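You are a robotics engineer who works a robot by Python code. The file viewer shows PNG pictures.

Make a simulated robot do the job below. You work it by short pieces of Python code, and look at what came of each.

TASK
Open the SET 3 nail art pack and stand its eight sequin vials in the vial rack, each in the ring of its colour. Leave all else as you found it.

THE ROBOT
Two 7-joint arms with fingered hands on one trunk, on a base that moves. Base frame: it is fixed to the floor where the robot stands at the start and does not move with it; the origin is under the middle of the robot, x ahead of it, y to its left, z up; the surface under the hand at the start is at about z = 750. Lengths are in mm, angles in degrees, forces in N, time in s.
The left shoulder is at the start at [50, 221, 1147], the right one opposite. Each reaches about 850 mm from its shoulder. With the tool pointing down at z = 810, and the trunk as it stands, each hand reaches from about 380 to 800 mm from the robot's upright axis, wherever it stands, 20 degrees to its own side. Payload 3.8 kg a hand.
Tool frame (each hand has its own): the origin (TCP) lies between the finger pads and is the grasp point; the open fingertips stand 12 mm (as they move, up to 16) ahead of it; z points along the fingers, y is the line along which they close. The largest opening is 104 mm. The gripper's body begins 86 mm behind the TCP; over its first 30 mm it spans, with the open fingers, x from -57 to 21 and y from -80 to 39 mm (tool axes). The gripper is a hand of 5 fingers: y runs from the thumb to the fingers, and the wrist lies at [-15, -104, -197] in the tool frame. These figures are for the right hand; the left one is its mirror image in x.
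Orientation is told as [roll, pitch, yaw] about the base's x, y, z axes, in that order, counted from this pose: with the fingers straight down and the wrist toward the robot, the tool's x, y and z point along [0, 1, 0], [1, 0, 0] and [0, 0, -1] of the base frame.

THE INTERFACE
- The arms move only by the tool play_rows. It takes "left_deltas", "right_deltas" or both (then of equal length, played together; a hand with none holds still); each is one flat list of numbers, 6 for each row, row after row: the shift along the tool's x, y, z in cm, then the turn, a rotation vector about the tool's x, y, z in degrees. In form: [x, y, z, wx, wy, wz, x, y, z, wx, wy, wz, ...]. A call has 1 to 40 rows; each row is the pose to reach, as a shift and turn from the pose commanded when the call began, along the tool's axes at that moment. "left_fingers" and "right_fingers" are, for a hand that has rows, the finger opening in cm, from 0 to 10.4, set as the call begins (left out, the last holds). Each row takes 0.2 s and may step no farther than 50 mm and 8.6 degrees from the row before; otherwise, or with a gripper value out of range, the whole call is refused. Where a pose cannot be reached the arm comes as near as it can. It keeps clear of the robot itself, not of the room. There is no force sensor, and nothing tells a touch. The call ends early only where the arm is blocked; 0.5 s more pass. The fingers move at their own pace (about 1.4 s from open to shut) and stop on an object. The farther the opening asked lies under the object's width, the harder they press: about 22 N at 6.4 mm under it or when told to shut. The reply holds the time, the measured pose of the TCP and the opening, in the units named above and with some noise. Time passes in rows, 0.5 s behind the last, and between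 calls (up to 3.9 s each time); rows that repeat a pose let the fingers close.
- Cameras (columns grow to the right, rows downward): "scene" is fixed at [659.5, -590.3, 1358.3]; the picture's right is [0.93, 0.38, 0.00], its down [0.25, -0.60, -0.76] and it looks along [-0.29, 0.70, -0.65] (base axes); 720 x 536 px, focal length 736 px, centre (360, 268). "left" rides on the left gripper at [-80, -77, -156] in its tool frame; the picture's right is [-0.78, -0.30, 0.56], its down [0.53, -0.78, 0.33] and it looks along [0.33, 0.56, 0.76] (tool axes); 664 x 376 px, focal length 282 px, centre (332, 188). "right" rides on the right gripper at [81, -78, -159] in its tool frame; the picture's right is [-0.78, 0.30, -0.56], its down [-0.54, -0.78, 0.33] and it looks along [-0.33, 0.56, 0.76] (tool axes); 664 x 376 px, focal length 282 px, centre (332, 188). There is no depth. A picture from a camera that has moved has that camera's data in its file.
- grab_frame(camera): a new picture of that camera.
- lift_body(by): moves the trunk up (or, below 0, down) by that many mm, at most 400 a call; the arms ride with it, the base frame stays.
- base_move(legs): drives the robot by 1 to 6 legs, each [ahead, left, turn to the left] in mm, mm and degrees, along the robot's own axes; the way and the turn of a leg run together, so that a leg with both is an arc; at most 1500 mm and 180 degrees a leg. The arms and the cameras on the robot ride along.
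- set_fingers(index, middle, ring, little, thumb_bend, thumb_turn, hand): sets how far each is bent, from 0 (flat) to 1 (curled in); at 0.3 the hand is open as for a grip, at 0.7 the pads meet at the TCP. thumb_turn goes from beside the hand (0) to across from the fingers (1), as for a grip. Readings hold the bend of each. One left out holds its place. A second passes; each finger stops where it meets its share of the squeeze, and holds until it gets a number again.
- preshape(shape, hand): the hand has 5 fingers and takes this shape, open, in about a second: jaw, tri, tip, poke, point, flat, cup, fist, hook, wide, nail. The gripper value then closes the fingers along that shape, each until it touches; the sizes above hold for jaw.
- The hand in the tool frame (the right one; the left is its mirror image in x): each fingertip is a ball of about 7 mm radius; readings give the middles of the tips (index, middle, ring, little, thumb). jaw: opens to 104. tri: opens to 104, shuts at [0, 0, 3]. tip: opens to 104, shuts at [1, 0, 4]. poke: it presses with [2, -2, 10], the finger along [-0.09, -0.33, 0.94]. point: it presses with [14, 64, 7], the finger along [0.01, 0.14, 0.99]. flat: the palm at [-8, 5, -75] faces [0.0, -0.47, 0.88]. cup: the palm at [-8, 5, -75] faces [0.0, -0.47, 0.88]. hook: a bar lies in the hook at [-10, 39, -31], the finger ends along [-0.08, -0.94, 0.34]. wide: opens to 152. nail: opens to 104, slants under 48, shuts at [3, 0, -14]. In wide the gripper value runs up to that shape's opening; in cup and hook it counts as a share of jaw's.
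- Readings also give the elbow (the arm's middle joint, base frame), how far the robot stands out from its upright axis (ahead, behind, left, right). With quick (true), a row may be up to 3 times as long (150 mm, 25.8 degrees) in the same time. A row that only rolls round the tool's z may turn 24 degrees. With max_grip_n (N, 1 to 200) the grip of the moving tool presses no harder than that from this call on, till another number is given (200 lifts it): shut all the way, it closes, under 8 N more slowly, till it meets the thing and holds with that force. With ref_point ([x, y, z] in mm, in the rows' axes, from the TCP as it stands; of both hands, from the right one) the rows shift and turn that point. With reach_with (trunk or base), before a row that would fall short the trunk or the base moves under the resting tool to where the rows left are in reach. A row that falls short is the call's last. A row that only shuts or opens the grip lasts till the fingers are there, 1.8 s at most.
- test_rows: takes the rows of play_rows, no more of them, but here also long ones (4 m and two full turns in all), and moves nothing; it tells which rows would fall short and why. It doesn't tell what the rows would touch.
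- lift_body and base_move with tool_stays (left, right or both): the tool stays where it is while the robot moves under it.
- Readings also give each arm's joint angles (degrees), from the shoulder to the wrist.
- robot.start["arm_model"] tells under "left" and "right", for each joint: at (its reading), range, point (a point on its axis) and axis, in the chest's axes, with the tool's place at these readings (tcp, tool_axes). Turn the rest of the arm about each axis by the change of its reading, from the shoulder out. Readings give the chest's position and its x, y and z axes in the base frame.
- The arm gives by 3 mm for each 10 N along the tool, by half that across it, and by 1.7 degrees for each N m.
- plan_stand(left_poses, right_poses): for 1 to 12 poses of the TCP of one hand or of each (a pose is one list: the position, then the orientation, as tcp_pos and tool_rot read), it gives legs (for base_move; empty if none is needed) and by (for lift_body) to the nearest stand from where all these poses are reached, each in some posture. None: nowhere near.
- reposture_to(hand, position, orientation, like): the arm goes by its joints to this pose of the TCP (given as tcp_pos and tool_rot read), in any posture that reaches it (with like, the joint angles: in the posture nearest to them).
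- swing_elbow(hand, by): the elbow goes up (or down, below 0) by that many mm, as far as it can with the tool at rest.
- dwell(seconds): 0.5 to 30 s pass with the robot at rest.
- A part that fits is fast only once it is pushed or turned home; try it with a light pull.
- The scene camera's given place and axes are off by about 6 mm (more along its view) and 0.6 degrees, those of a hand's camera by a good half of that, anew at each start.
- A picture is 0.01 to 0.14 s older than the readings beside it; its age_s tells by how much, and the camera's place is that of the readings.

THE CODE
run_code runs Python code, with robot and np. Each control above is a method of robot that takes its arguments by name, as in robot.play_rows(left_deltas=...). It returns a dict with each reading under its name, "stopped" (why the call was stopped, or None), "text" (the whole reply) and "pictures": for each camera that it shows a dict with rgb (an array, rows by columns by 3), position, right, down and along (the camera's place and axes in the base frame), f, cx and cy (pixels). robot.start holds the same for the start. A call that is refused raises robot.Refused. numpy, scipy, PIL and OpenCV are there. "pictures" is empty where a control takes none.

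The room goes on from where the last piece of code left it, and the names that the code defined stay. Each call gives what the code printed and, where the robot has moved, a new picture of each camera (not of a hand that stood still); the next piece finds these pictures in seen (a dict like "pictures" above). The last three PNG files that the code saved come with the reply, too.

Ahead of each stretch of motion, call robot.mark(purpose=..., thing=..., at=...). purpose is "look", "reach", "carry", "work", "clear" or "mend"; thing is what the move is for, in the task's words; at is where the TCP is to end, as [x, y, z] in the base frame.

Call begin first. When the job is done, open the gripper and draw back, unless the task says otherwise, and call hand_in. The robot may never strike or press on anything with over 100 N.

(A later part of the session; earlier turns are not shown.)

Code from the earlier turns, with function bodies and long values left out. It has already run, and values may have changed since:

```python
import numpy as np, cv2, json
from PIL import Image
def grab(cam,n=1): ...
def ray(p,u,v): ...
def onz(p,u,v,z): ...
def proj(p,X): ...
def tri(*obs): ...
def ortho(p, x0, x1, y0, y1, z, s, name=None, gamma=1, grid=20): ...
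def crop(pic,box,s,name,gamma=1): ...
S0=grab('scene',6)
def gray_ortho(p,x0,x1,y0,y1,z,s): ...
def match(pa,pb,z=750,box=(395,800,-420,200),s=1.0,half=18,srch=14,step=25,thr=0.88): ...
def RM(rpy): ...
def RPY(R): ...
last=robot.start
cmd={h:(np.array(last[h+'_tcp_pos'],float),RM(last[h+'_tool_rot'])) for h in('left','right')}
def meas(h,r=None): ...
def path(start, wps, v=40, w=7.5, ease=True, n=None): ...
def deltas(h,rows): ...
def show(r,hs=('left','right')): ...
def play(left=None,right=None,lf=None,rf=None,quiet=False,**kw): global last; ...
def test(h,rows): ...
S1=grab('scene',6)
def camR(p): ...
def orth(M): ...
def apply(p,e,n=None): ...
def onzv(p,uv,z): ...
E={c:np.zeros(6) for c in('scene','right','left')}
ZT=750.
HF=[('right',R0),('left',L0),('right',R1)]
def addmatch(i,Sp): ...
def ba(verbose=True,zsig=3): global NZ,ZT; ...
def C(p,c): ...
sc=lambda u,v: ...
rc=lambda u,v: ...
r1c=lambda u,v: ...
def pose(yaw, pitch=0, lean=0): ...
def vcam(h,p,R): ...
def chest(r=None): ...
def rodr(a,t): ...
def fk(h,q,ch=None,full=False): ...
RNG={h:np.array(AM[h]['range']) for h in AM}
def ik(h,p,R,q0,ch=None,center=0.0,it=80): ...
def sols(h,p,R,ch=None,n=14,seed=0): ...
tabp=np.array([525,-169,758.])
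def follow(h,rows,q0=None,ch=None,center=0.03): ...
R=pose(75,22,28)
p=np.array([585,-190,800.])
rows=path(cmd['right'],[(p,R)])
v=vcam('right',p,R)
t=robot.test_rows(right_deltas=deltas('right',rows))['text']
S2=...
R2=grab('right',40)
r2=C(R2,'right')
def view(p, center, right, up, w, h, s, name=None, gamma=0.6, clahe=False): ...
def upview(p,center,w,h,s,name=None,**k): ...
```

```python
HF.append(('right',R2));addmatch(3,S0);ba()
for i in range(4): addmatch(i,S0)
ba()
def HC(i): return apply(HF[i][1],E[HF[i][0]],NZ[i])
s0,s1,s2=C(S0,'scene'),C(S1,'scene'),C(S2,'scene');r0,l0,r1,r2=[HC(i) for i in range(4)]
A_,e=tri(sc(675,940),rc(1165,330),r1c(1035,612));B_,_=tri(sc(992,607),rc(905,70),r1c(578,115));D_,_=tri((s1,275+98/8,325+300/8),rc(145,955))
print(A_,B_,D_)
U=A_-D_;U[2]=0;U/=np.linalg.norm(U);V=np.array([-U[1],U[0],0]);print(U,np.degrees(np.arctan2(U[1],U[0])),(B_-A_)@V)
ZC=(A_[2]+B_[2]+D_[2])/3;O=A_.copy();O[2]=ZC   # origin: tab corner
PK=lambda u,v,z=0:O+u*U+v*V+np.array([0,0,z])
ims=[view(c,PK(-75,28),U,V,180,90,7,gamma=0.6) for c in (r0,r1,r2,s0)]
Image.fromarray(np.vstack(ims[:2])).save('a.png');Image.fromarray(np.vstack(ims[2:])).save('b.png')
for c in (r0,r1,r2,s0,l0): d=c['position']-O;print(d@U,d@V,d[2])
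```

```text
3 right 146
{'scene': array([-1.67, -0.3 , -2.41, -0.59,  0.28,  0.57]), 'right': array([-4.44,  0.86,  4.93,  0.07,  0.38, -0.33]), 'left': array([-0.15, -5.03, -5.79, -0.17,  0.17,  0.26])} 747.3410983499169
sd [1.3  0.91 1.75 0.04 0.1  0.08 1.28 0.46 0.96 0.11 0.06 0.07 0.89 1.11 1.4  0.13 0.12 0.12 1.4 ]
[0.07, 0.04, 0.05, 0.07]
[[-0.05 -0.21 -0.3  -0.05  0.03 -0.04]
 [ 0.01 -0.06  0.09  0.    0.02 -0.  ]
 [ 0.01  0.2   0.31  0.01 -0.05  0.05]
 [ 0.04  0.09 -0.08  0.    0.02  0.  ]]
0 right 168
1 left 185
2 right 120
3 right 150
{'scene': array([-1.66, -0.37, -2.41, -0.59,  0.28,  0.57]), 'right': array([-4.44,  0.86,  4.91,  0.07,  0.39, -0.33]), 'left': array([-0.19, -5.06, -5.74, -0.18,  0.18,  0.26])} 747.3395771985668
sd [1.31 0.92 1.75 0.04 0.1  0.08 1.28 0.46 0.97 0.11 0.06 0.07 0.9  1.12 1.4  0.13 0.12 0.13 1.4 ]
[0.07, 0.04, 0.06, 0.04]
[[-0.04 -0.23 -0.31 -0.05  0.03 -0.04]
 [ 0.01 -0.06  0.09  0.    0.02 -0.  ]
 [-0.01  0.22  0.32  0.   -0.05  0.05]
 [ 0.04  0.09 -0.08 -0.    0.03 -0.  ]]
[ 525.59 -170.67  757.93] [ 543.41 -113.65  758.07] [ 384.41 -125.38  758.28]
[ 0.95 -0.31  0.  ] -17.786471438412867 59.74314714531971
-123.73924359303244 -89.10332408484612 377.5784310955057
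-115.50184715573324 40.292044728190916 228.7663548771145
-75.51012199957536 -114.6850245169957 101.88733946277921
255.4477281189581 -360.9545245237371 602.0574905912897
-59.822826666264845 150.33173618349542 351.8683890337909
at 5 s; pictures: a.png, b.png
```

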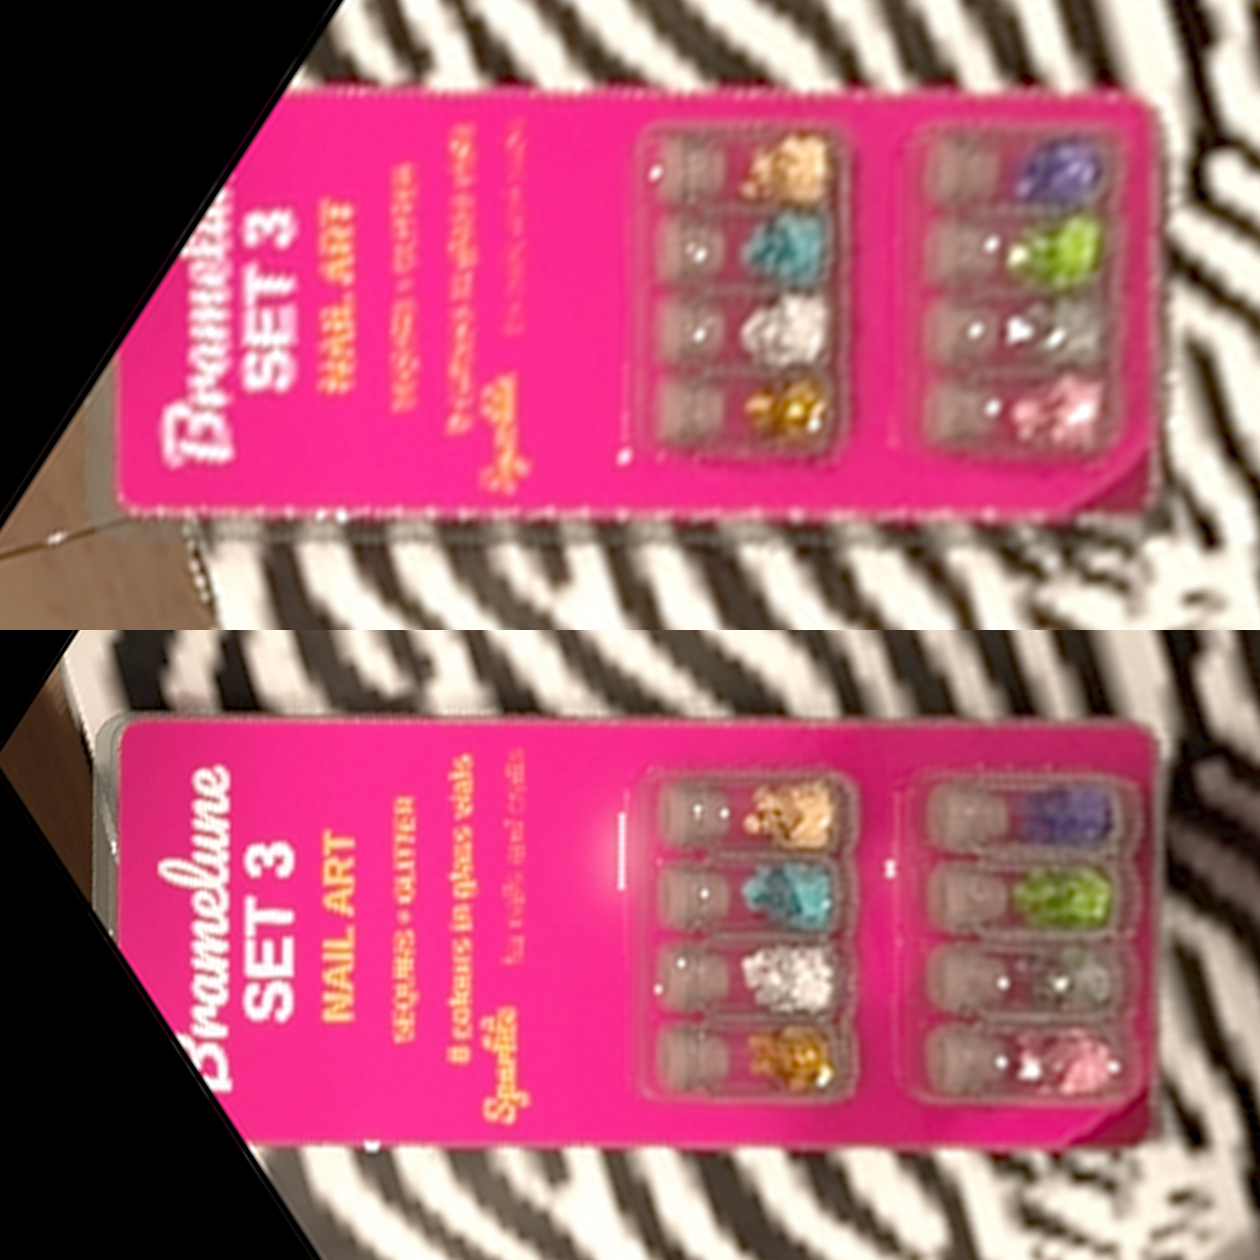

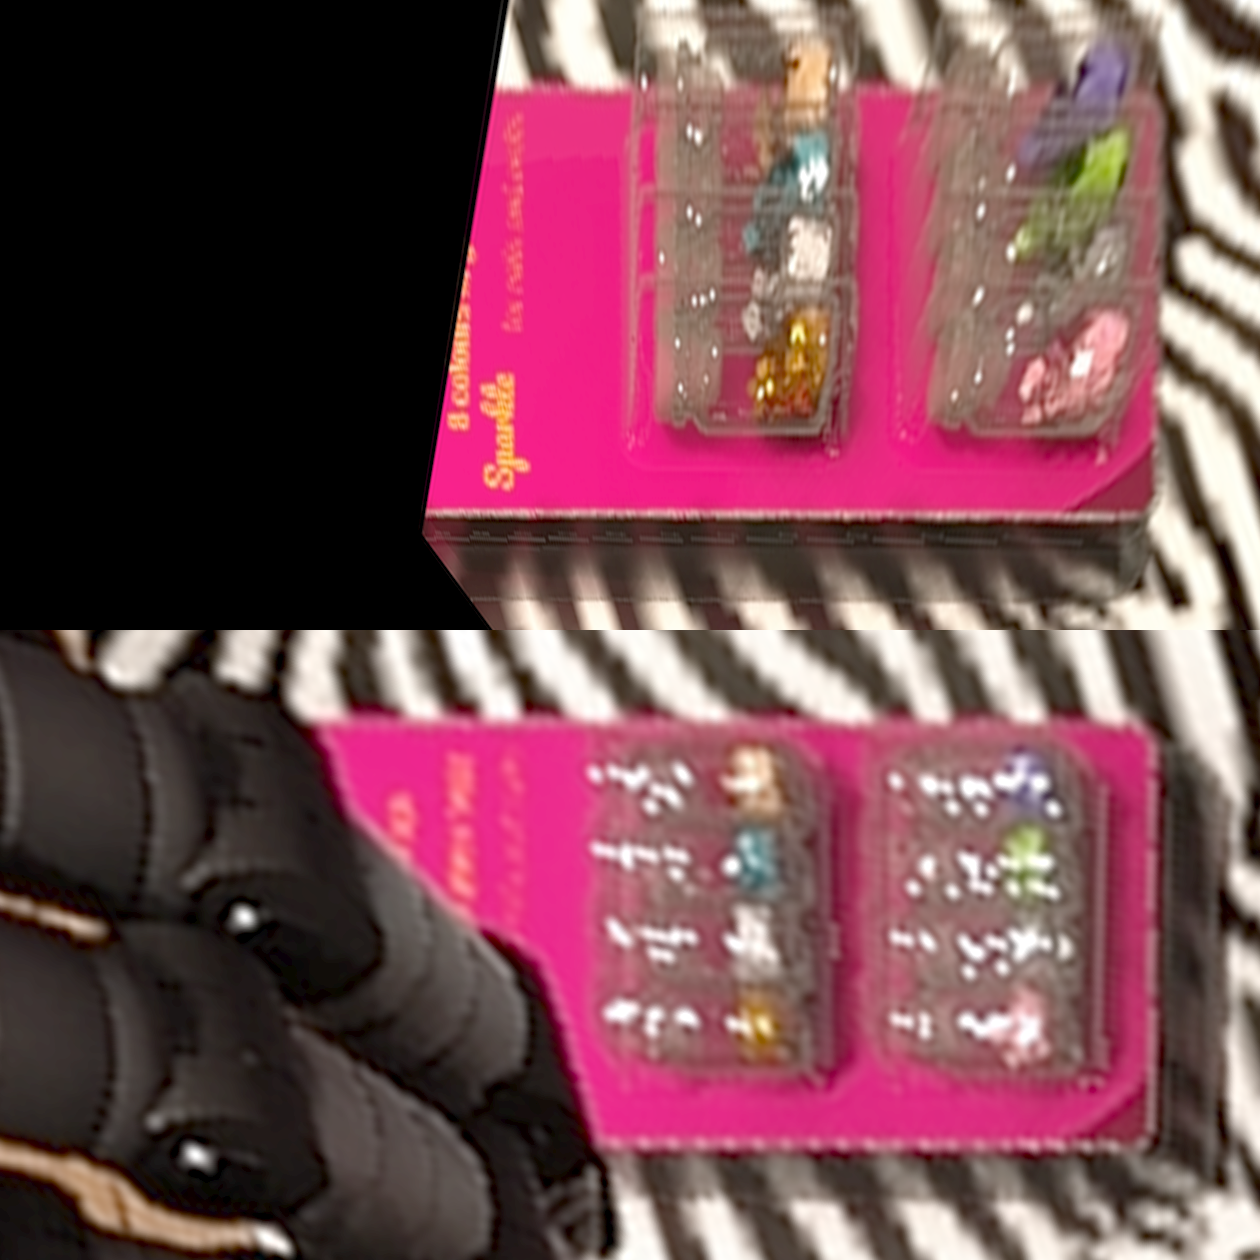

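```python
print(last['right_fingertips'],last['right_bend'])
robot.mark(purpose='reach',thing='SET 3 nail art pack',at=[float(x) for x in PK(-95,30)])
last=robot.preshape(shape='tip',hand='left')
last=robot.preshape(shape='tip',hand='right')
print(last['text'])
```

```text
[[6.3, 22.6, 3.9], [-11.7, 21.4, 3.9], [-26.8, 21.9, 0.1], [-42.1, 25.5, -11.6], [0.0, -23.0, 2.7]] [0.58, 0.58, 0.59, 0.58, 0.59, 1.0]
clock: 6.6
left_tcp_pos: [592.0, 76.7, 946.8]
left_tool_rot: [0.1, 0.0, -0.1]
left_finger_gap: 97.9
left_shape: tip
left_bend: [0.31, 0.93, 0.95, 0.96, 0.3, 0.97]
left_fingertips: [[-0.8, 57.5, 2.3], [8.5, -4.8, -47.3], [24.1, -6.5, -55.0], [35.8, -8.9, -61.2], [-0.1, -59.0, 1.8]]
left_joint angles: [70.9, 28.4, -56.6, 97.2, 36.8, -89.0, 52.0]
left_elbow: [299.7, 336.8, 1037.3]
right_tcp_pos: [583.9, -190.2, 801.9]
right_tool_rot: [-27.9, -22.0, 75.1]
right_finger_gap: 101.7
right_shape: tip
right_bend: [0.31, 0.91, 0.93, 0.94, 0.33, 0.97]
right_fingertips: [[0.1, 57.2, 2.7], [-9.1, -2.8, -45.2], [-25.3, -8.1, -52.1], [-36.0, -8.5, -57.4], [-0.5, -58.2, 1.4]]
right_joint angles: [-62.1, 144.0, 16.2, 90.4, -98.1, -37.2, 172.6]
right_elbow: [286.1, -386.9, 1198.5]
trunk travel left (down, up): [-225.0, 231.0]
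robot x, y, heading: [-0.7, -3.0, 0.2]
stands out: [659.0, 316.0, 415.0, 459.0]
chest position: [12.5, -0.2, 1150.5]
chest axes: [[0.9899, 0.0, -0.1418], [0.0, 1.0, 0.0], [0.1418, 0.0, 0.9899]]
at 7 s; pictures: scene, right, left
```

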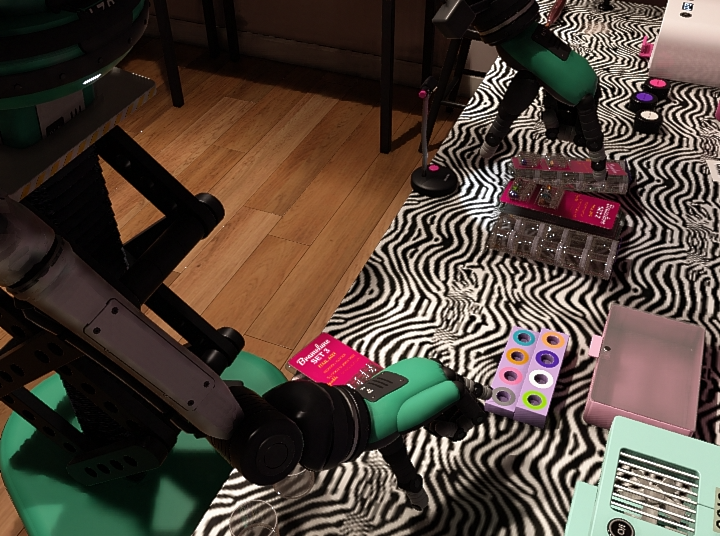

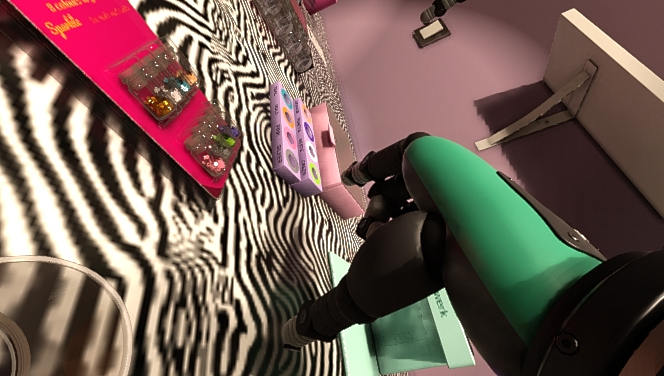

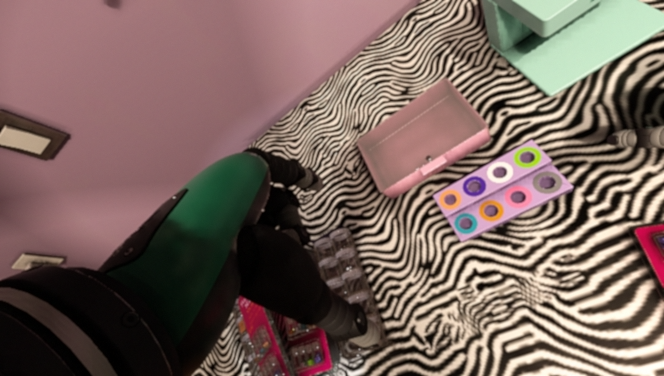

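```python
def tips(h,r=None):
    r=r or last;p,R=meas(h,r);return p+np.array(r[h+'_fingertips'])@R.T
def overlay(pic,pts,rad=7,box=None,s=6,name=None,gamma=0.6,others=None):
    uv=proj(pic,pts)
    if box is None:
        m=25;box=(int(uv[:,0].min()-m),int(uv[:,1].min()-m),int(uv[:,0].max()+m),int(uv[:,1].max()+m))
    a=(255*(pic['rgb']/255.)**gamma).astype(np.uint8)
    im=np.array(Image.fromarray(a).crop(box).resize((int((box[2]-box[0])*s),int((box[3]-box[1])*s)),Image.BICUBIC))
    for X in pts:
        d=X-pic['position'];d/=np.linalg.norm(d);e1=np.cross(d,[0.1,0.2,1]);e1/=np.linalg.norm(e1);e2=np.cross(d,e1)
        t=np.linspace(0,2*np.pi,40)[:,None];q=(proj(pic,X+rad*(np.cos(t)*e1+np.sin(t)*e2))-box[:2])*s
        cv2.polylines(im,[q.astype(np.int32)],True,(0,255,255),1)
    if others is not None:
        for q in (proj(pic,others)-box[:2])*s: cv2.drawMarker(im,(int(q[0]),int(q[1])),(255,255,0),0,10,1)
    if name: Image.fromarray(im).save(name)
    return im
S3,R3,L3=grab('scene',8),grab('right',8),grab('left',8)
overlay(C(S3,'scene'),tips('right')[[0,4]],name='a.png',gamma=0.5)
overlay(C(R3,'right'),tips('right')[[0,4]],name='b.png',gamma=0.5,s=5)
overlay(C(L3,'left'),tips('left')[[0,4]],name='c.png',gamma=0.5,s=5)
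YAW=np.degrees(np.arctan2(U[1],U[0]))
RL=pose(YAW-90,0,-30);pl=PK(-98,30,25)
rows=path(cmd['left'],[(pl+[-10,20,60],RL),(pl,RL)]);test('left',rows);print(follow('left',rows))
for ln in (0,-10,10):
    RR=pose(YAW+90,0,ln);pr=PK(-21,30,40)
    rows=path(cmd['right'],[(pr,RR),(PK(-21,30,10),RR)]);test('right',rows);print(follow('right',rows))
```

```text
every row is in reach
left fingertips at the last pose, as now bent (base frame): [[425.0, -168.0, 782.0], [428.0, -104.0, 828.0], [437.0, -104.0, 843.0], [445.0, -104.0, 854.0], [461.0, -56.0, 781.0]]
(array([ 65.58,  26.07, -85.49, 101.61,  58.03, -39.83, -41.9 ]), np.float64(5.860205800814226e-13), np.float64(27.838927518268576))
right hand would fall short: row 1, 2, 3, 4, 5, 6, 7 (row 1: joint 2, 7 at its end (1 is at the shoulder); short by 3.0 mm and 2.0 degrees; another posture of the arm reaches the last pose; with reach_with the robot looks for a place from which the rows are in reach)
right fingertips at the last pose, as now bent (base frame): [[531.0, -81.0, 767.0], [521.0, -141.0, 817.0], [535.0, -149.0, 825.0], [546.0, -154.0, 831.0], [495.0, -192.0, 768.0]]
(array([-65.93, 145.04,  34.38,  90.08, -14.67,  21.96,  99.1 ]), np.float64(58.80976017207405), np.float64(0.0))
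right hand would fall short: row 1, 2, 3, 4, 5, 6, 7, 8 (row 1: joint 2, 7 at its end (1 is at the shoulder); short by 3.0 mm and 3.0 degrees; another posture of the arm reaches the last pose; with reach_with the robot looks for a place from which the rows are in reach)
right fingertips at the last pose, as now bent (base frame): [[530.0, -81.0, 767.0], [529.0, -143.0, 814.0], [544.0, -152.0, 819.0], [556.0, -157.0, 823.0], [495.0, -192.0, 768.0]]
(array([-66.  , 147.  ,  32.57,  84.5 ,  -5.42,  32.84,  97.11]), np.float64(79.41286224046891), np.float64(0.0))
right hand would fall short: row 2, 3, 4, 5, 6 (row 2: joint 2, 7 at its end (1 is at the shoulder); short by 19.0 mm and 7.0 degrees; another posture of the arm reaches the last pose; with reach_with the robot looks for a place from which the rows are in reach)
right fingertips at the last pose, as now bent (base frame): [[531.0, -81.0, 767.0], [513.0, -138.0, 818.0], [525.0, -146.0, 828.0], [535.0, -151.0, 836.0], [495.0, -192.0, 768.0]]
(array([-65.64, 140.69,  36.45,  98.54, -45.3 ,  10.39, 120.83]), np.float64(28.68230869704442), np.float64(0.0))
at 13 s; pictures: scene, a.png, b.png, c.png
```

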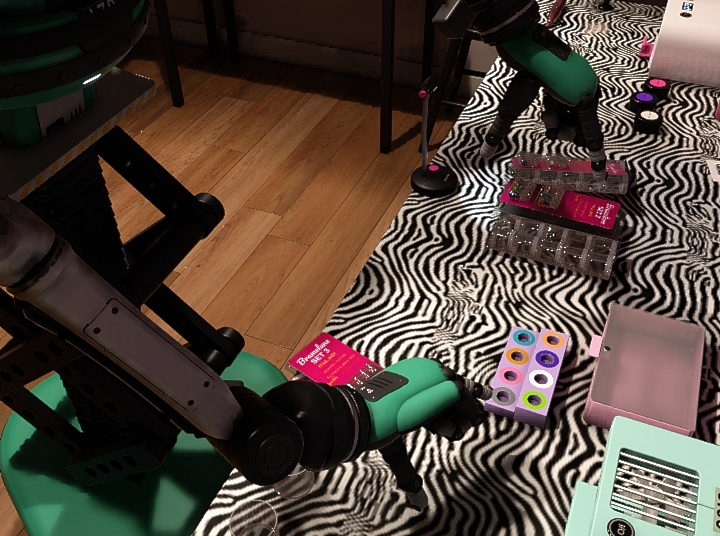

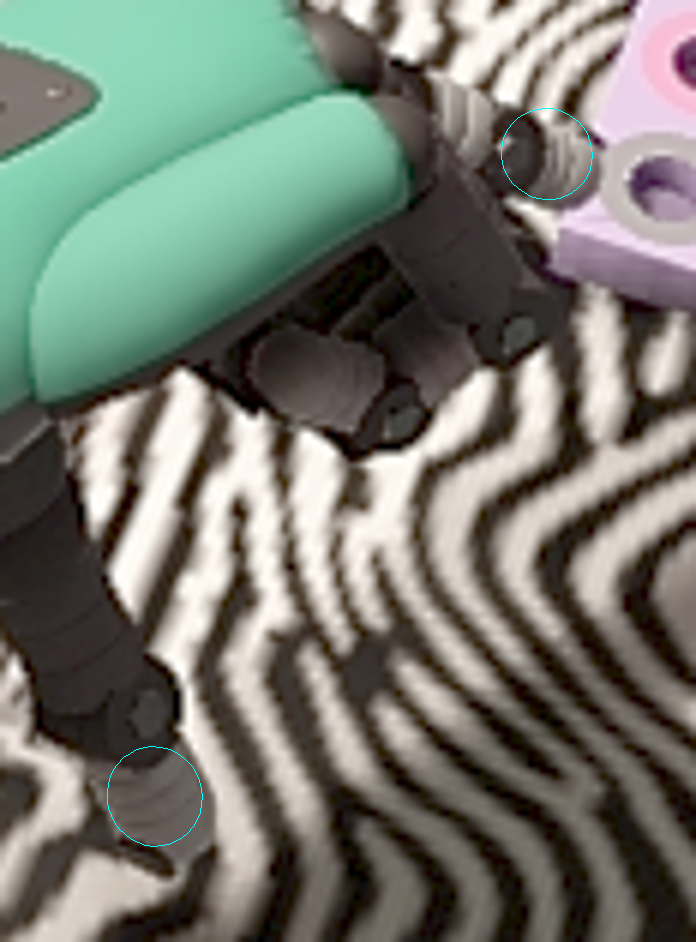

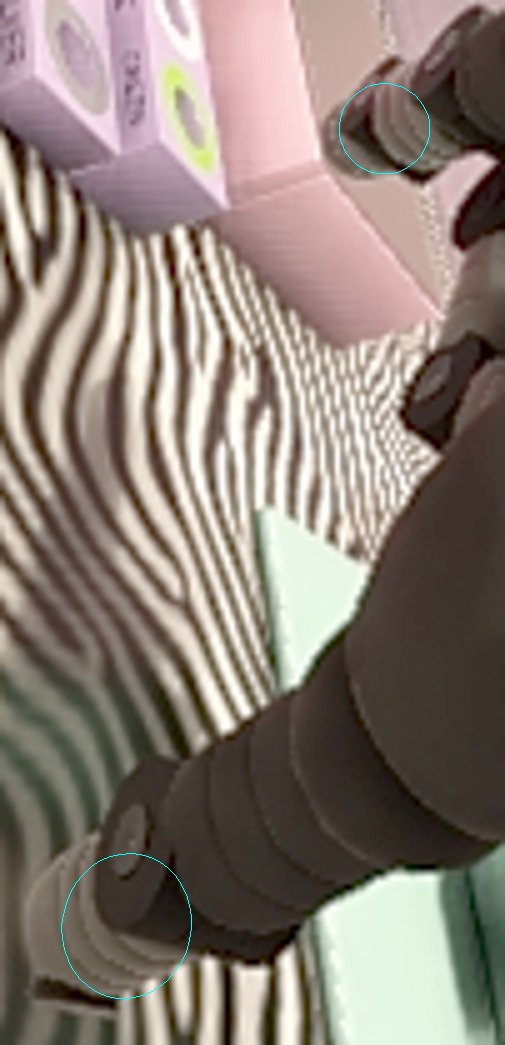

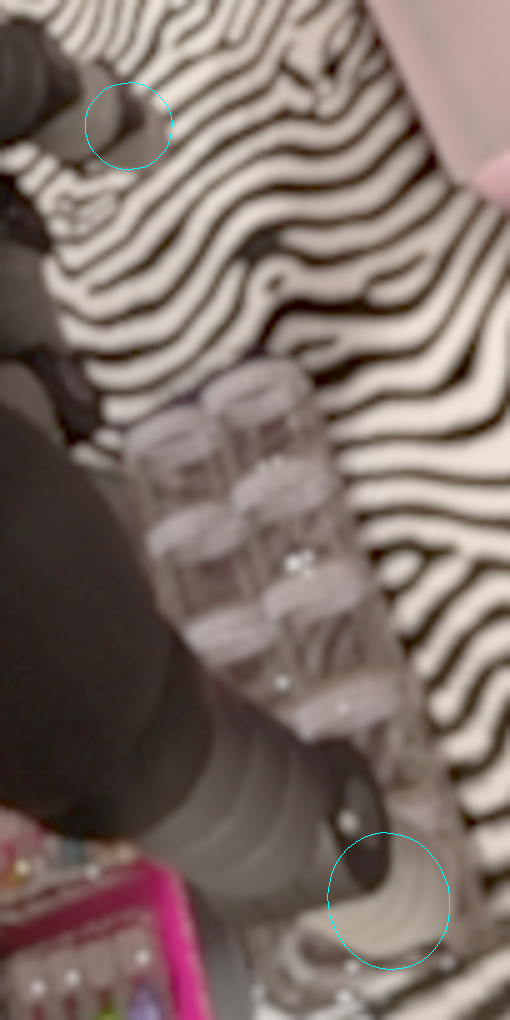

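```python
for ln,pit in ((30,0),(40,0),(20,0)):
    RR=pose(YAW+90,pit,ln);pr=PK(-98,30,35)
    rows=path(cmd['right'],[(PK(-40,10,55),pose(74,12,(28+ln)/2)),(pr,RR),(PK(-98,30,-1),RR)]);test('right',rows);print(follow('right',rows))
    cp,cR=chest()
    print(' lower',follow('right',rows,ch=(cp-[0,0,80],cR)))
RL=pose(YAW-90,0,10);pl=PK(-21,30,10)
rows=path(cmd['left'],[(pl+[0,0,60],RL),(pl,RL)]);test('left',rows);print(follow('left',rows))
```

```text
every row is in reach
right fingertips at the last pose, as now bent (base frame): [[459.0, -58.0, 756.0], [424.0, -110.0, 804.0], [432.0, -117.0, 819.0], [439.0, -120.0, 830.0], [423.0, -169.0, 757.0]]
(array([-63.74, 143.55,  27.1 , 123.16, -11.96, -33.17,  75.87]), np.float64(4.512308152213287e-13), np.float64(2.1420551462409207))
 lower (array([-45.67, 142.24,  23.75, 132.18,   0.77, -28.34,  71.05]), np.float64(6.459986036400942), np.float64(0.0))
right hand would fall short: row 7 (row 7: joint 1, 2 at its end (1 is at the shoulder); short by 3.0 mm and 0.0 degrees; another posture of the arm reaches the last pose; with reach_with the robot looks for a place from which the rows are in reach)
right fingertips at the last pose, as now bent (base frame): [[459.0, -58.0, 756.0], [417.0, -108.0, 801.0], [422.0, -114.0, 817.0], [427.0, -116.0, 829.0], [423.0, -169.0, 757.0]]
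(array([-66.  , 147.  ,  25.02, 125.52, -17.98, -47.11,  76.08]), np.float64(3.5692980467852458), np.float64(0.0))
 lower (array([-51.48, 140.56,  26.01, 135.43,  -5.36, -42.38,  66.26]), np.float64(1.1705226430985571), np.float64(0.0))
every row is in reach
right fingertips at the last pose, as now bent (base frame): [[458.0, -58.0, 756.0], [432.0, -112.0, 806.0], [442.0, -120.0, 819.0], [451.0, -124.0, 829.0], [422.0, -169.0, 757.0]]
(array([-59.96, 144.82,  25.62, 119.25,  -9.79, -19.46,  83.01]), np.float64(5.607463637683934e-13), np.float64(0.9754147182250108))
 lower (array([-42.08, 144.95,  21.59, 127.33,   4.33, -14.1 ,  77.07]), np.float64(11.120210750087058), np.float64(0.0))
left hand would fall short: row 16, 17 (row 16: the arm is stretched; short by 20.0 mm and 0.0 degrees; the last pose is in reach with the trunk moved by -100.0 mm; with reach_with the robot looks for a place from which the rows are in reach)
left fingertips at the last pose, as now bent (base frame): [[497.0, -191.0, 767.0], [532.0, -137.0, 813.0], [549.0, -139.0, 818.0], [561.0, -141.0, 822.0], [533.0, -79.0, 766.0]]
(array([ 77.64, -23.  , -63.76,   4.91,  92.89, -78.58, -85.16]), np.float64(13.558863390603374), np.float64(0.0))
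at 17 s; pictures: scene
```

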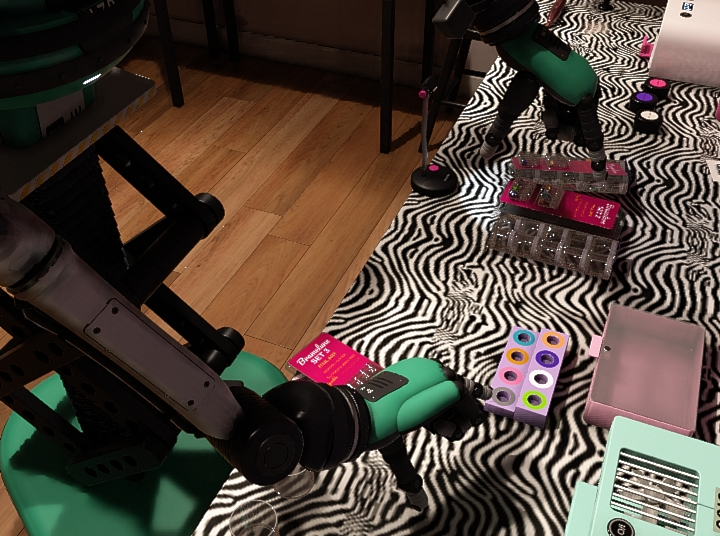

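```python
crop(S3,(380,0,620,220),5,'a.png',0.45)
b=onz(s0,435,183,ZT+5);print(b)
for z in (850,900,950,1000): print(z,onz(s0,424,92,z),onz(s0,460,45,z),onz(s0,560,5,z))
```

```text
[429.25 268.75 752.34]
850 [381.85 346.68 850.  ] [386.73 519.54 850.  ] [507.01 744.7  850.  ]
900 [408.97 254.64 900.  ] [413.37 410.56 900.  ] [521.86 613.65 900.  ]
950 [436.1 162.6 950. ] [440.02 301.58 950.  ] [536.72 482.6  950.  ]
1000 [ 463.22   70.56 1000.  ] [ 466.66  192.59 1000.  ] [ 551.57  351.55 1000.  ]
at 17 s; pictures: a.png
```

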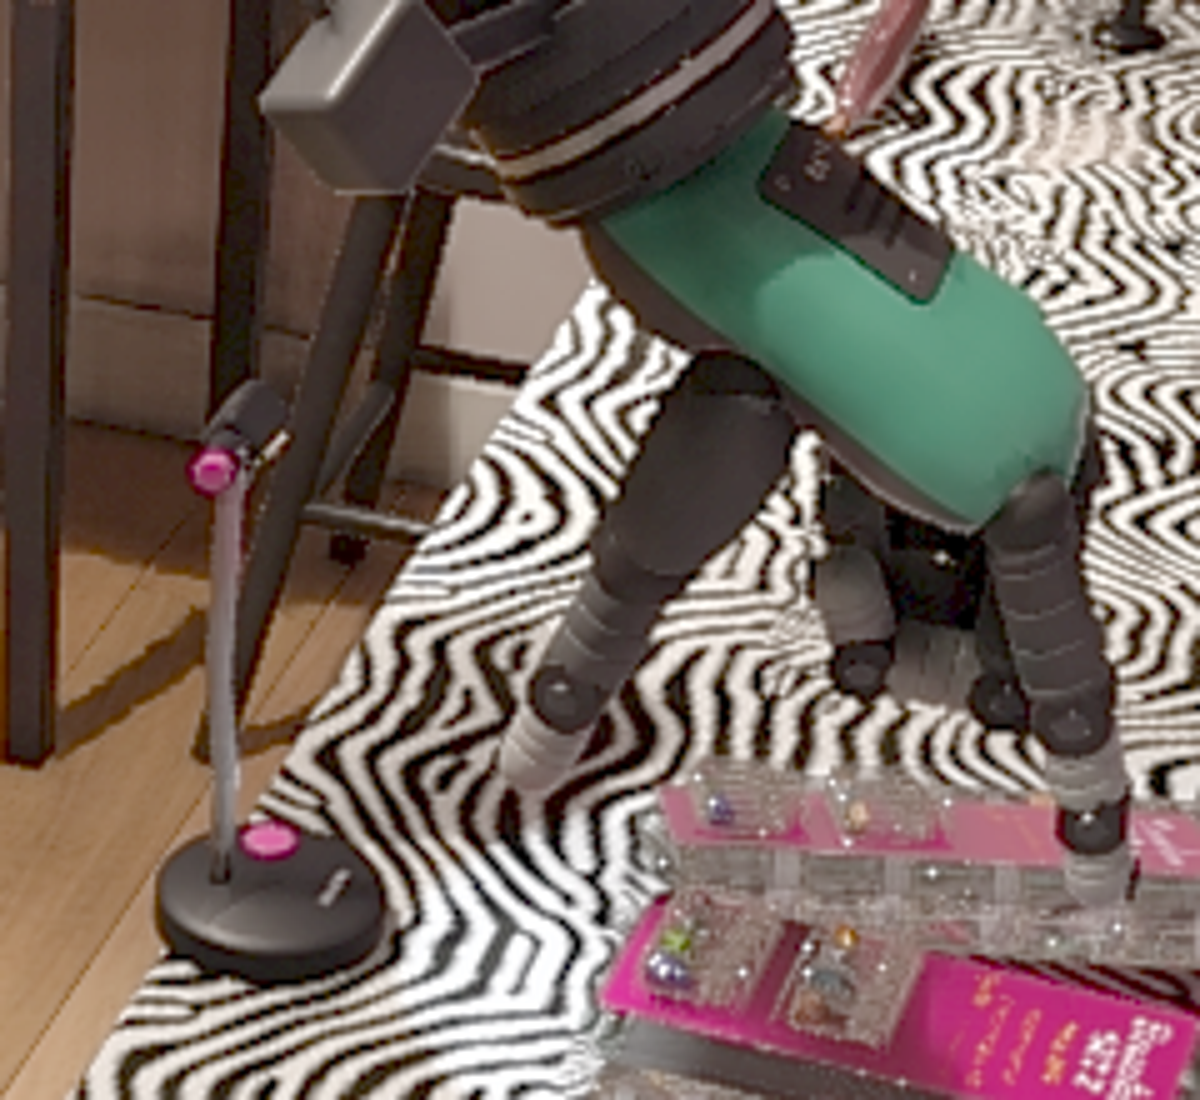

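```python
for ln in (0,-5,-10):
    RL=pose(YAW-90,0,ln);pl=PK(-21,30,10)
    rows=path(cmd['left'],[(pl+[0,0,50],RL),(pl,RL)]);test('left',rows);q,w,mg=follow('left',rows);print(q,w,mg,fk('left',q,full=True)[2][[3,5]])
# dome extents from two views
for c,n in((r1,'a.png'),(r2,'b.png')): view(c,PK(-40,30,0),U,V,90,80,13,n,gamma=0.7,clahe=True)
```

```text
every row is in reach
left fingertips at the last pose, as now bent (base frame): [[497.0, -191.0, 767.0], [525.0, -135.0, 815.0], [540.0, -137.0, 823.0], [552.0, -138.0, 829.0], [533.0, -79.0, 766.0]]
[ 70.    -5.16 -69.03  42.15  89.62 -69.38 -72.27] 5.391545261061711e-13 17.841277416165195 [[ 311.08  167.18 1018.45]
 [ 560.86  -40.78  965.35]]
every row is in reach
left fingertips at the last pose, as now bent (base frame): [[497.0, -191.0, 767.0], [521.0, -134.0, 816.0], [535.0, -135.0, 825.0], [547.0, -137.0, 832.0], [533.0, -79.0, 766.0]]
[ 68.21  -0.29 -70.39  51.91  87.14 -64.8  -69.74] 5.293987017873637e-13 22.71281435380645 [[ 309.72  191.62 1008.06]
 [ 544.43  -35.51  965.9 ]]
every row is in reach
left fingertips at the last pose, as now bent (base frame): [[497.0, -192.0, 767.0], [517.0, -132.0, 816.0], [530.0, -134.0, 827.0], [541.0, -135.0, 835.0], [533.0, -79.0, 766.0]]
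[ 66.96   3.67 -71.91  59.59  84.6  -60.1  -67.94] 3.6532731183717174e-13 26.674499457396422 [[ 307.44  211.6  1001.15]
 [ 528.03  -30.25  964.94]]
at 20 s; pictures: scene, a.png, b.png
```

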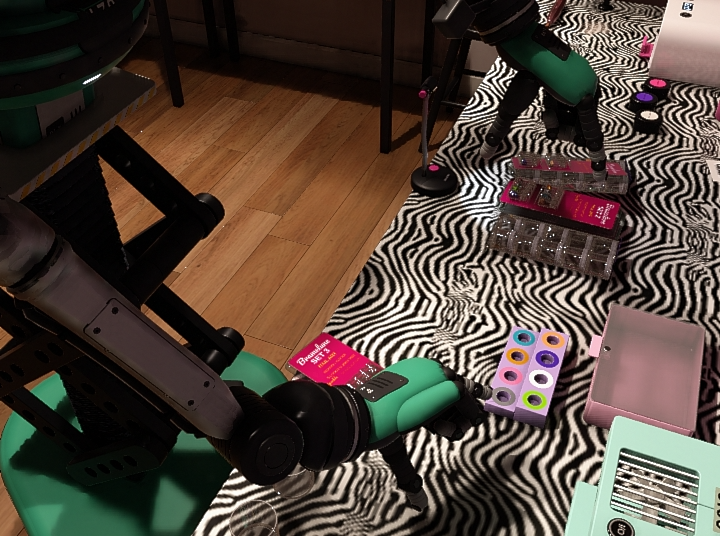

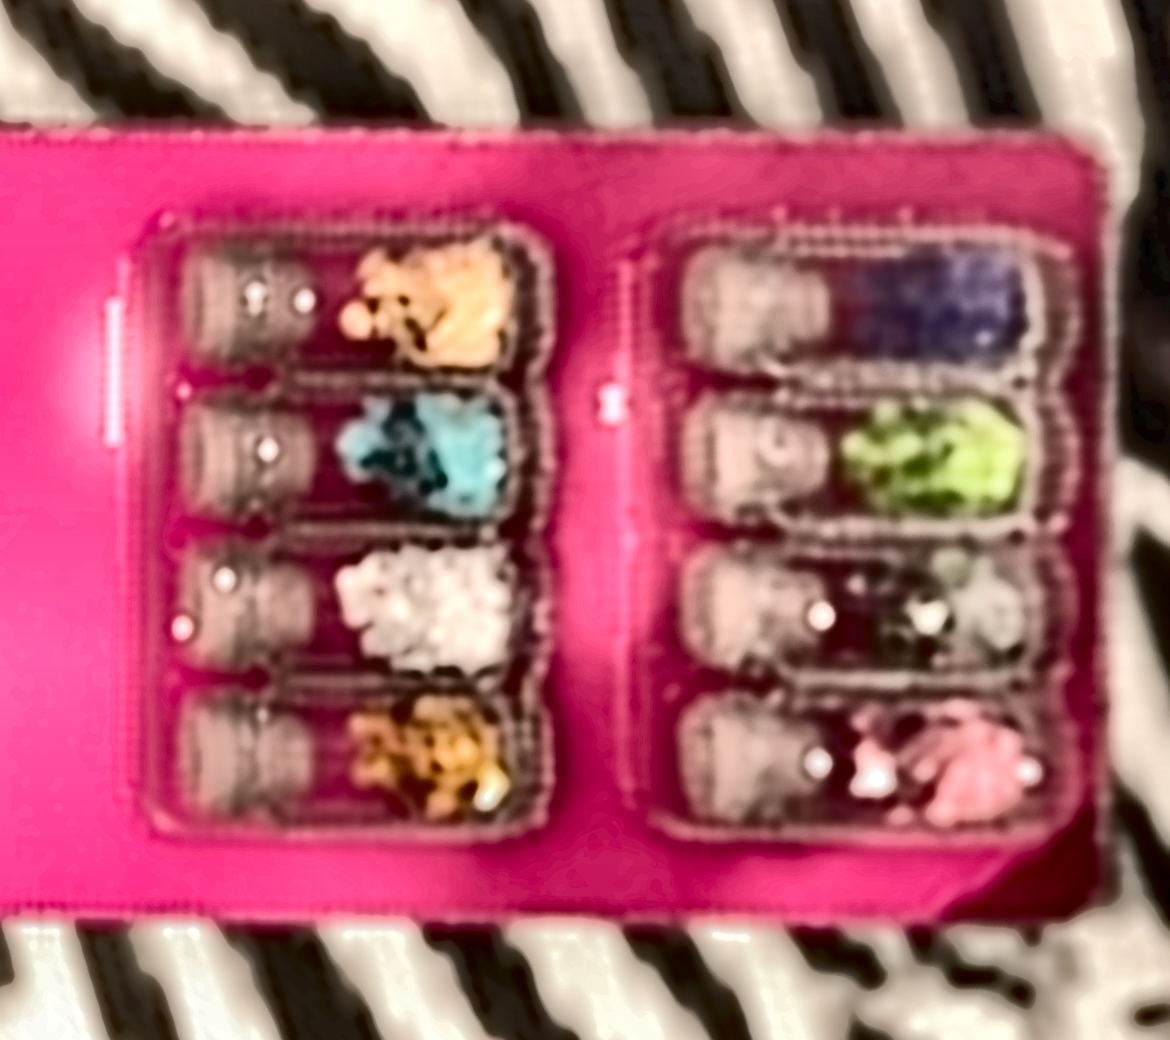

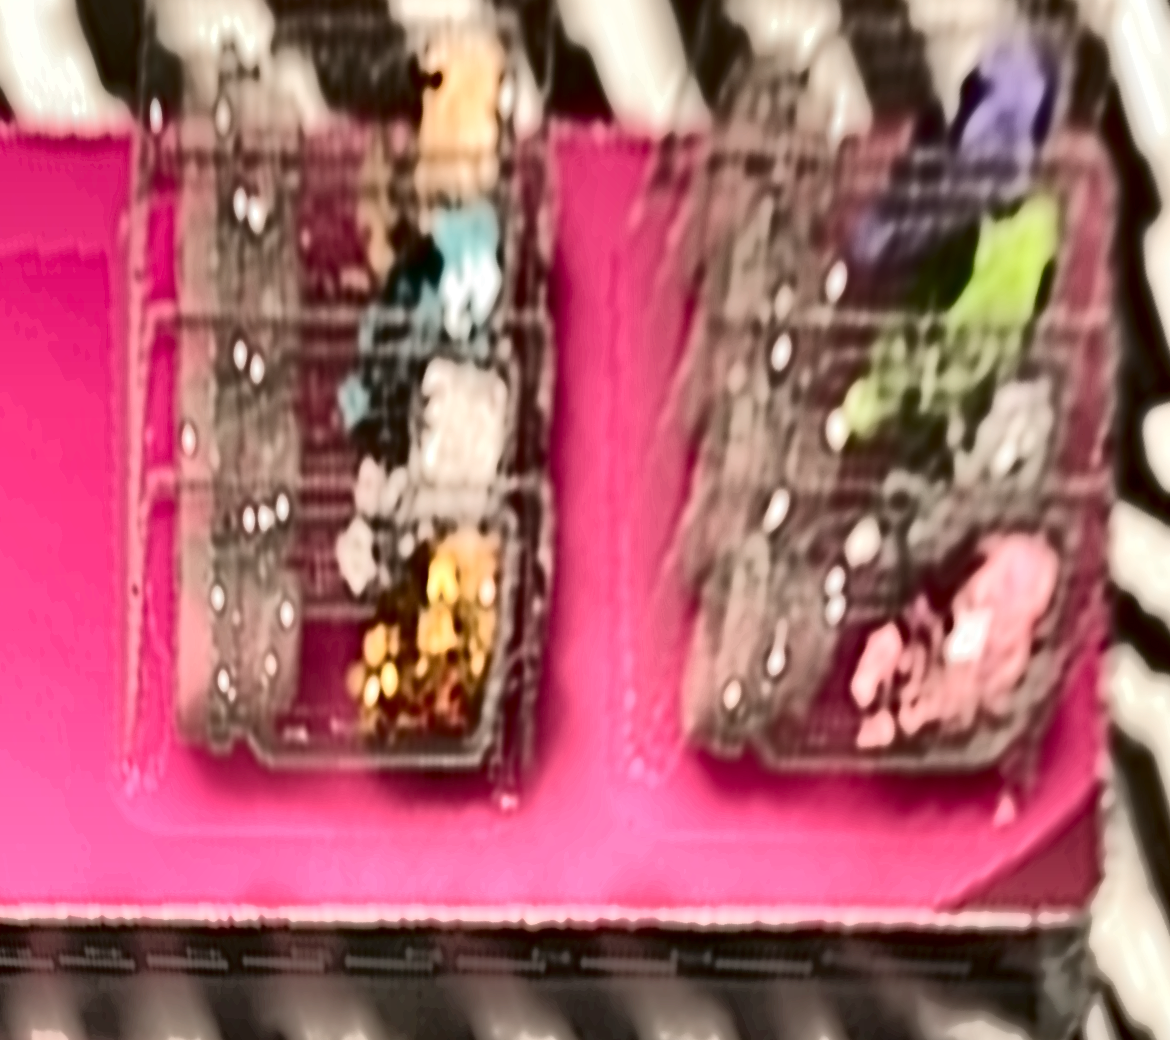

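```python
RR=pose(YAW+90,0,30);RL=pose(YAW-90,0,-5)
rr=path(cmd['right'],[(PK(-40,10,55),pose(74,12,29)),(PK(-98,30,22),RR)],v=30)
rl=path(cmd['left'],[(PK(-21,35,80),pose(YAW-85,0,-5)),(PK(-21.5,30,38),RL)],w=8)
print(len(rr),len(rl))
t=robot.test_rows(left_deltas=deltas('left',rl),right_deltas=deltas('right',rr+[rr[-1]]*(len(rl)-len(rr))))['text'];print(t)
if t.startswith('every'):
    robot.mark(purpose='reach',thing='SET 3 nail art pack',at=[float(x) for x in PK(-21.5,30,38)])
    r=play(left=rl,right=rr,lf=64,rf=80)
    print(r['left_fingertips'],r['right_fingertips'])
    S4,R4,L4=grab('scene',8),grab('right',8),grab('left',8);st4=last
    pts=np.vstack([tips('left')[[0,4]],tips('right')[[0,4]]]);cor=np.array([PK(0,0),PK(0,60),PK(-148,0),PK(-148,60)])
    overlay(C(S4,'scene'),pts,name='a.png',gamma=0.5,others=cor)
    overlay(C(R4,'right'),pts,name='b.png',gamma=0.5,s=5,others=cor)
    overlay(C(L4,'left'),pts,name='c.png',gamma=0.5,s=4,others=cor)
```

```text
7 15
every row is in reach
left fingertips at the last pose, as now bent (base frame): [[497.0, -191.0, 795.0], [520.0, -134.0, 844.0], [535.0, -135.0, 853.0], [546.0, -137.0, 860.0], [533.0, -79.0, 794.0]]
right fingertips at the last pose, as now bent (base frame): [[459.0, -58.0, 779.0], [424.0, -110.0, 827.0], [432.0, -117.0, 842.0], [439.0, -120.0, 853.0], [423.0, -169.0, 780.0]]
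t 25.7 stopped None
left [ 513.7 -136.6  796.2] [   5.1    0.  -107.9] gap 65.0 err [-0.58 -1.06  0.11] J [67.9, 0.2, -65.6, 55.8, 82.9, -68.7, -66.6]
right [ 440.2 -113.1  782. ] [-30.2  -0.3  72.4] gap 79.1 err [-1.24 -0.93  1.91] J [-56.4, 146.7, 22.9, 126.1, -12.9, -32.6, 82.1]
[[0.1, 39.1, 3.4], [8.5, -4.8, -47.3], [25.5, -7.5, -54.6], [35.8, -7.5, -61.4], [0.3, -40.1, 2.2]] [[0.5, 47.1, 4.2], [-9.7, -3.8, -47.0], [-24.6, -7.2, -55.3], [-35.9, -8.2, -60.9], [0.6, -48.0, 2.9]]
at 26 s; pictures: scene, right, left, a.png, b.png, c.png
```

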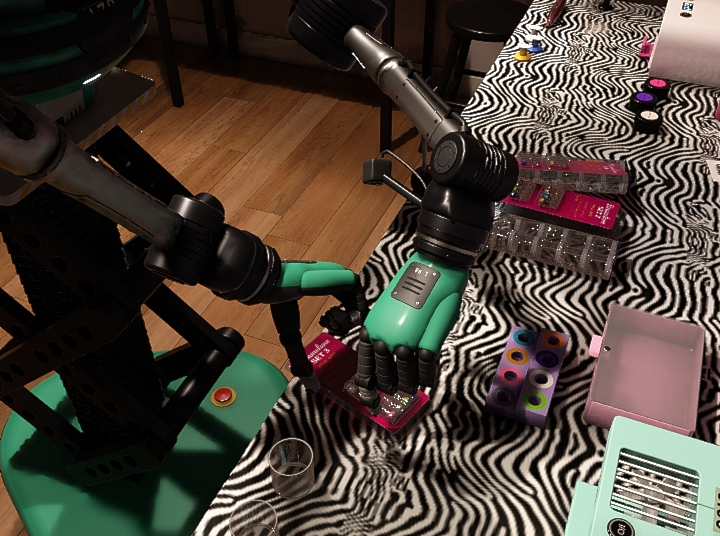

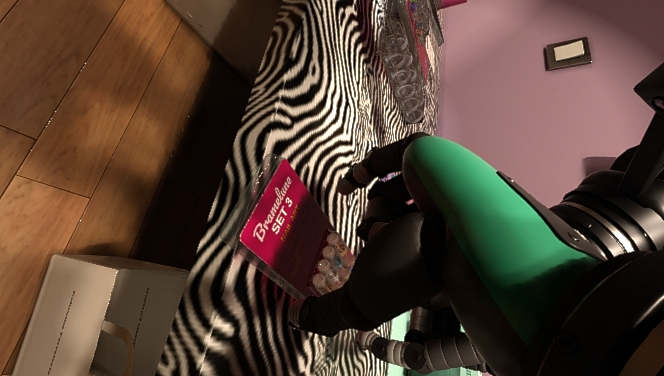

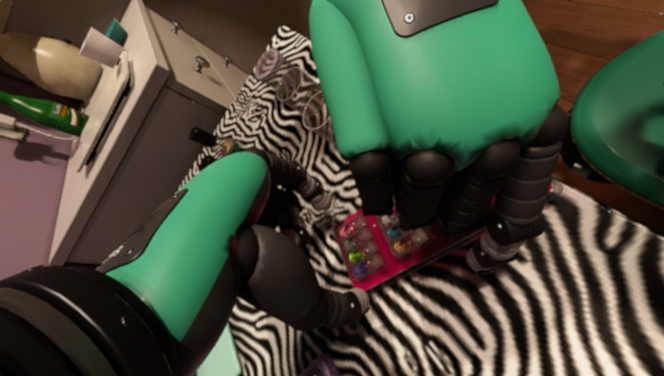

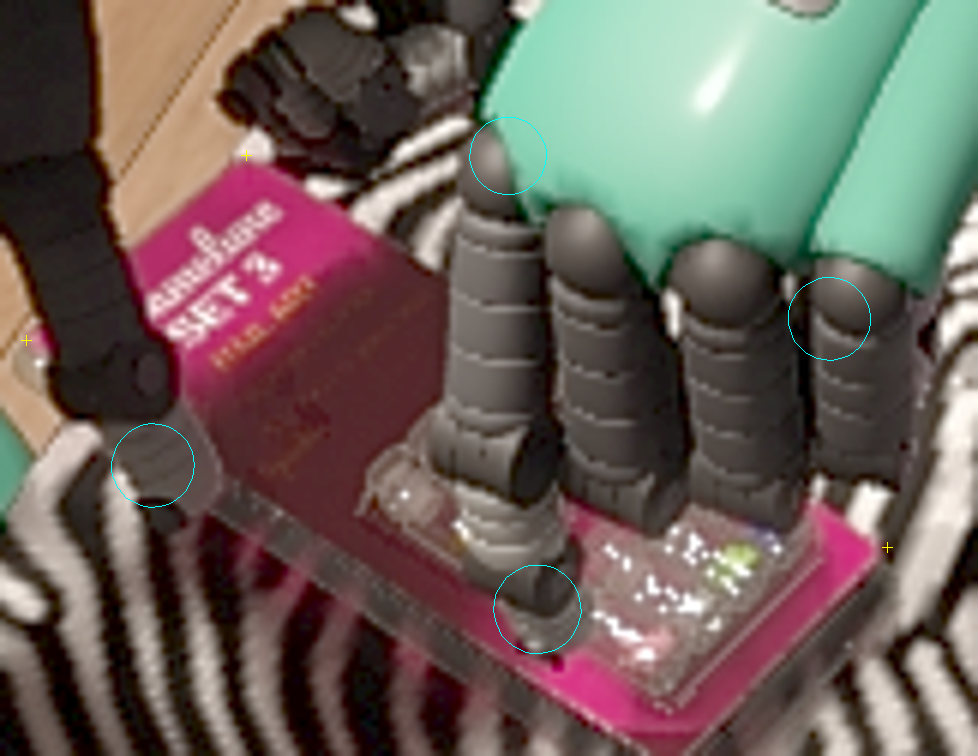

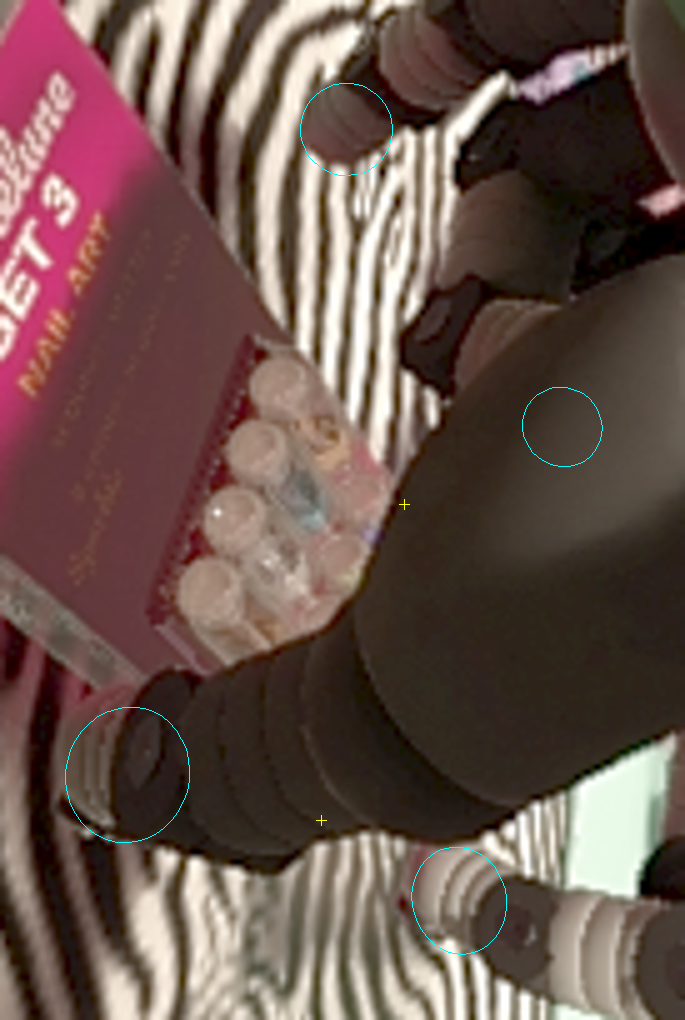

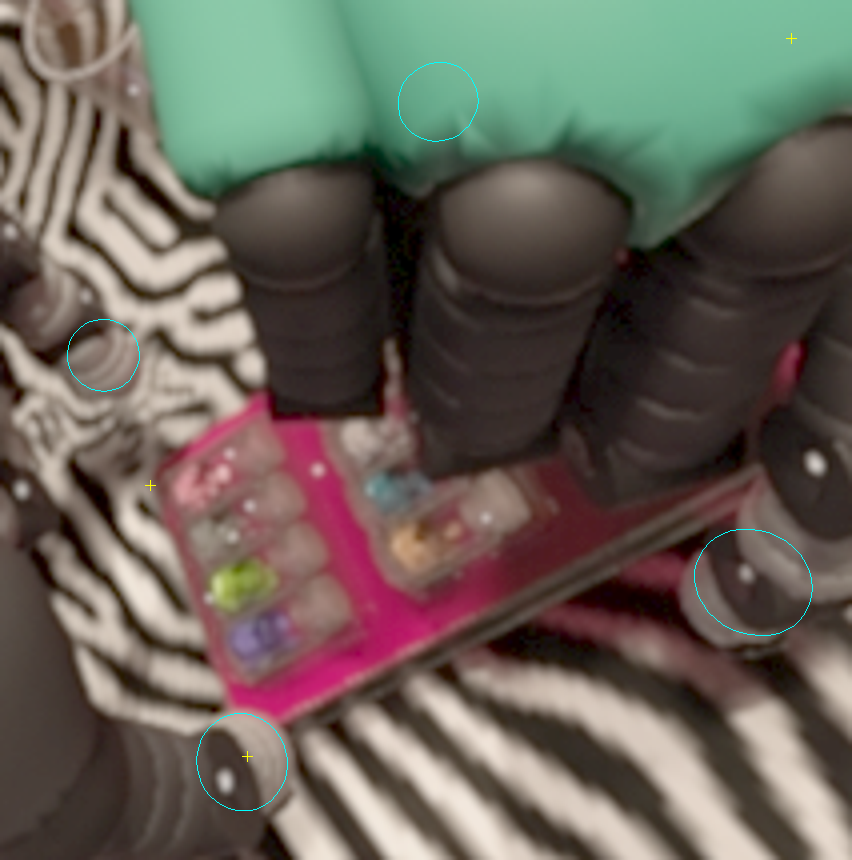

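```python
HF+= [('right',R4),('left',L4)];addmatch(4,S0);addmatch(5,S0);ba()
R4b=C(grab('right',30),'right')
upview(R4b,PK(-140,30,-4),90,55,14,'a.png',gamma=0.45)
upview(R4b,PK(-72,30,4),64,40,18,'b.png',gamma=0.45,clahe=True)
upview(C(grab('left',20),'left'),PK(-50,50,0),110,70,11,'c.png',gamma=0.5)
```

```text
4 right 69
5 left 11
{'scene': array([-2.01, -0.56, -3.32, -0.58,  0.23,  0.47]), 'right': array([-3.56,  1.49,  4.32,  0.17,  0.31, -0.41]), 'left': array([ 0.68, -5.28, -8.26, -0.26, -0.03,  0.22])} 748.2374050772803
sd [1.08 0.73 1.26 0.04 0.08 0.06 0.65 0.37 0.69 0.09 0.04 0.06 0.77 0.72 0.75 0.11 0.1  0.09 0.71]
[0.07, 0.05, 0.06, 0.05, 0.11, 0.24]
[[ 0.05 -0.47 -0.2  -0.07  0.02 -0.05]
 [ 0.24  0.02 -0.33 -0.01  0.02 -0.01]
 [-0.1   0.12  0.51  0.   -0.05  0.04]
 [-0.32  0.34  0.15  0.08  0.02  0.01]
 [ 0.21 -0.3  -0.54 -0.09  0.03  0.01]
 [-0.07  0.29  0.43 -0.02 -0.02  0.01]]
at 26 s; pictures: a.png, b.png, c.png
```

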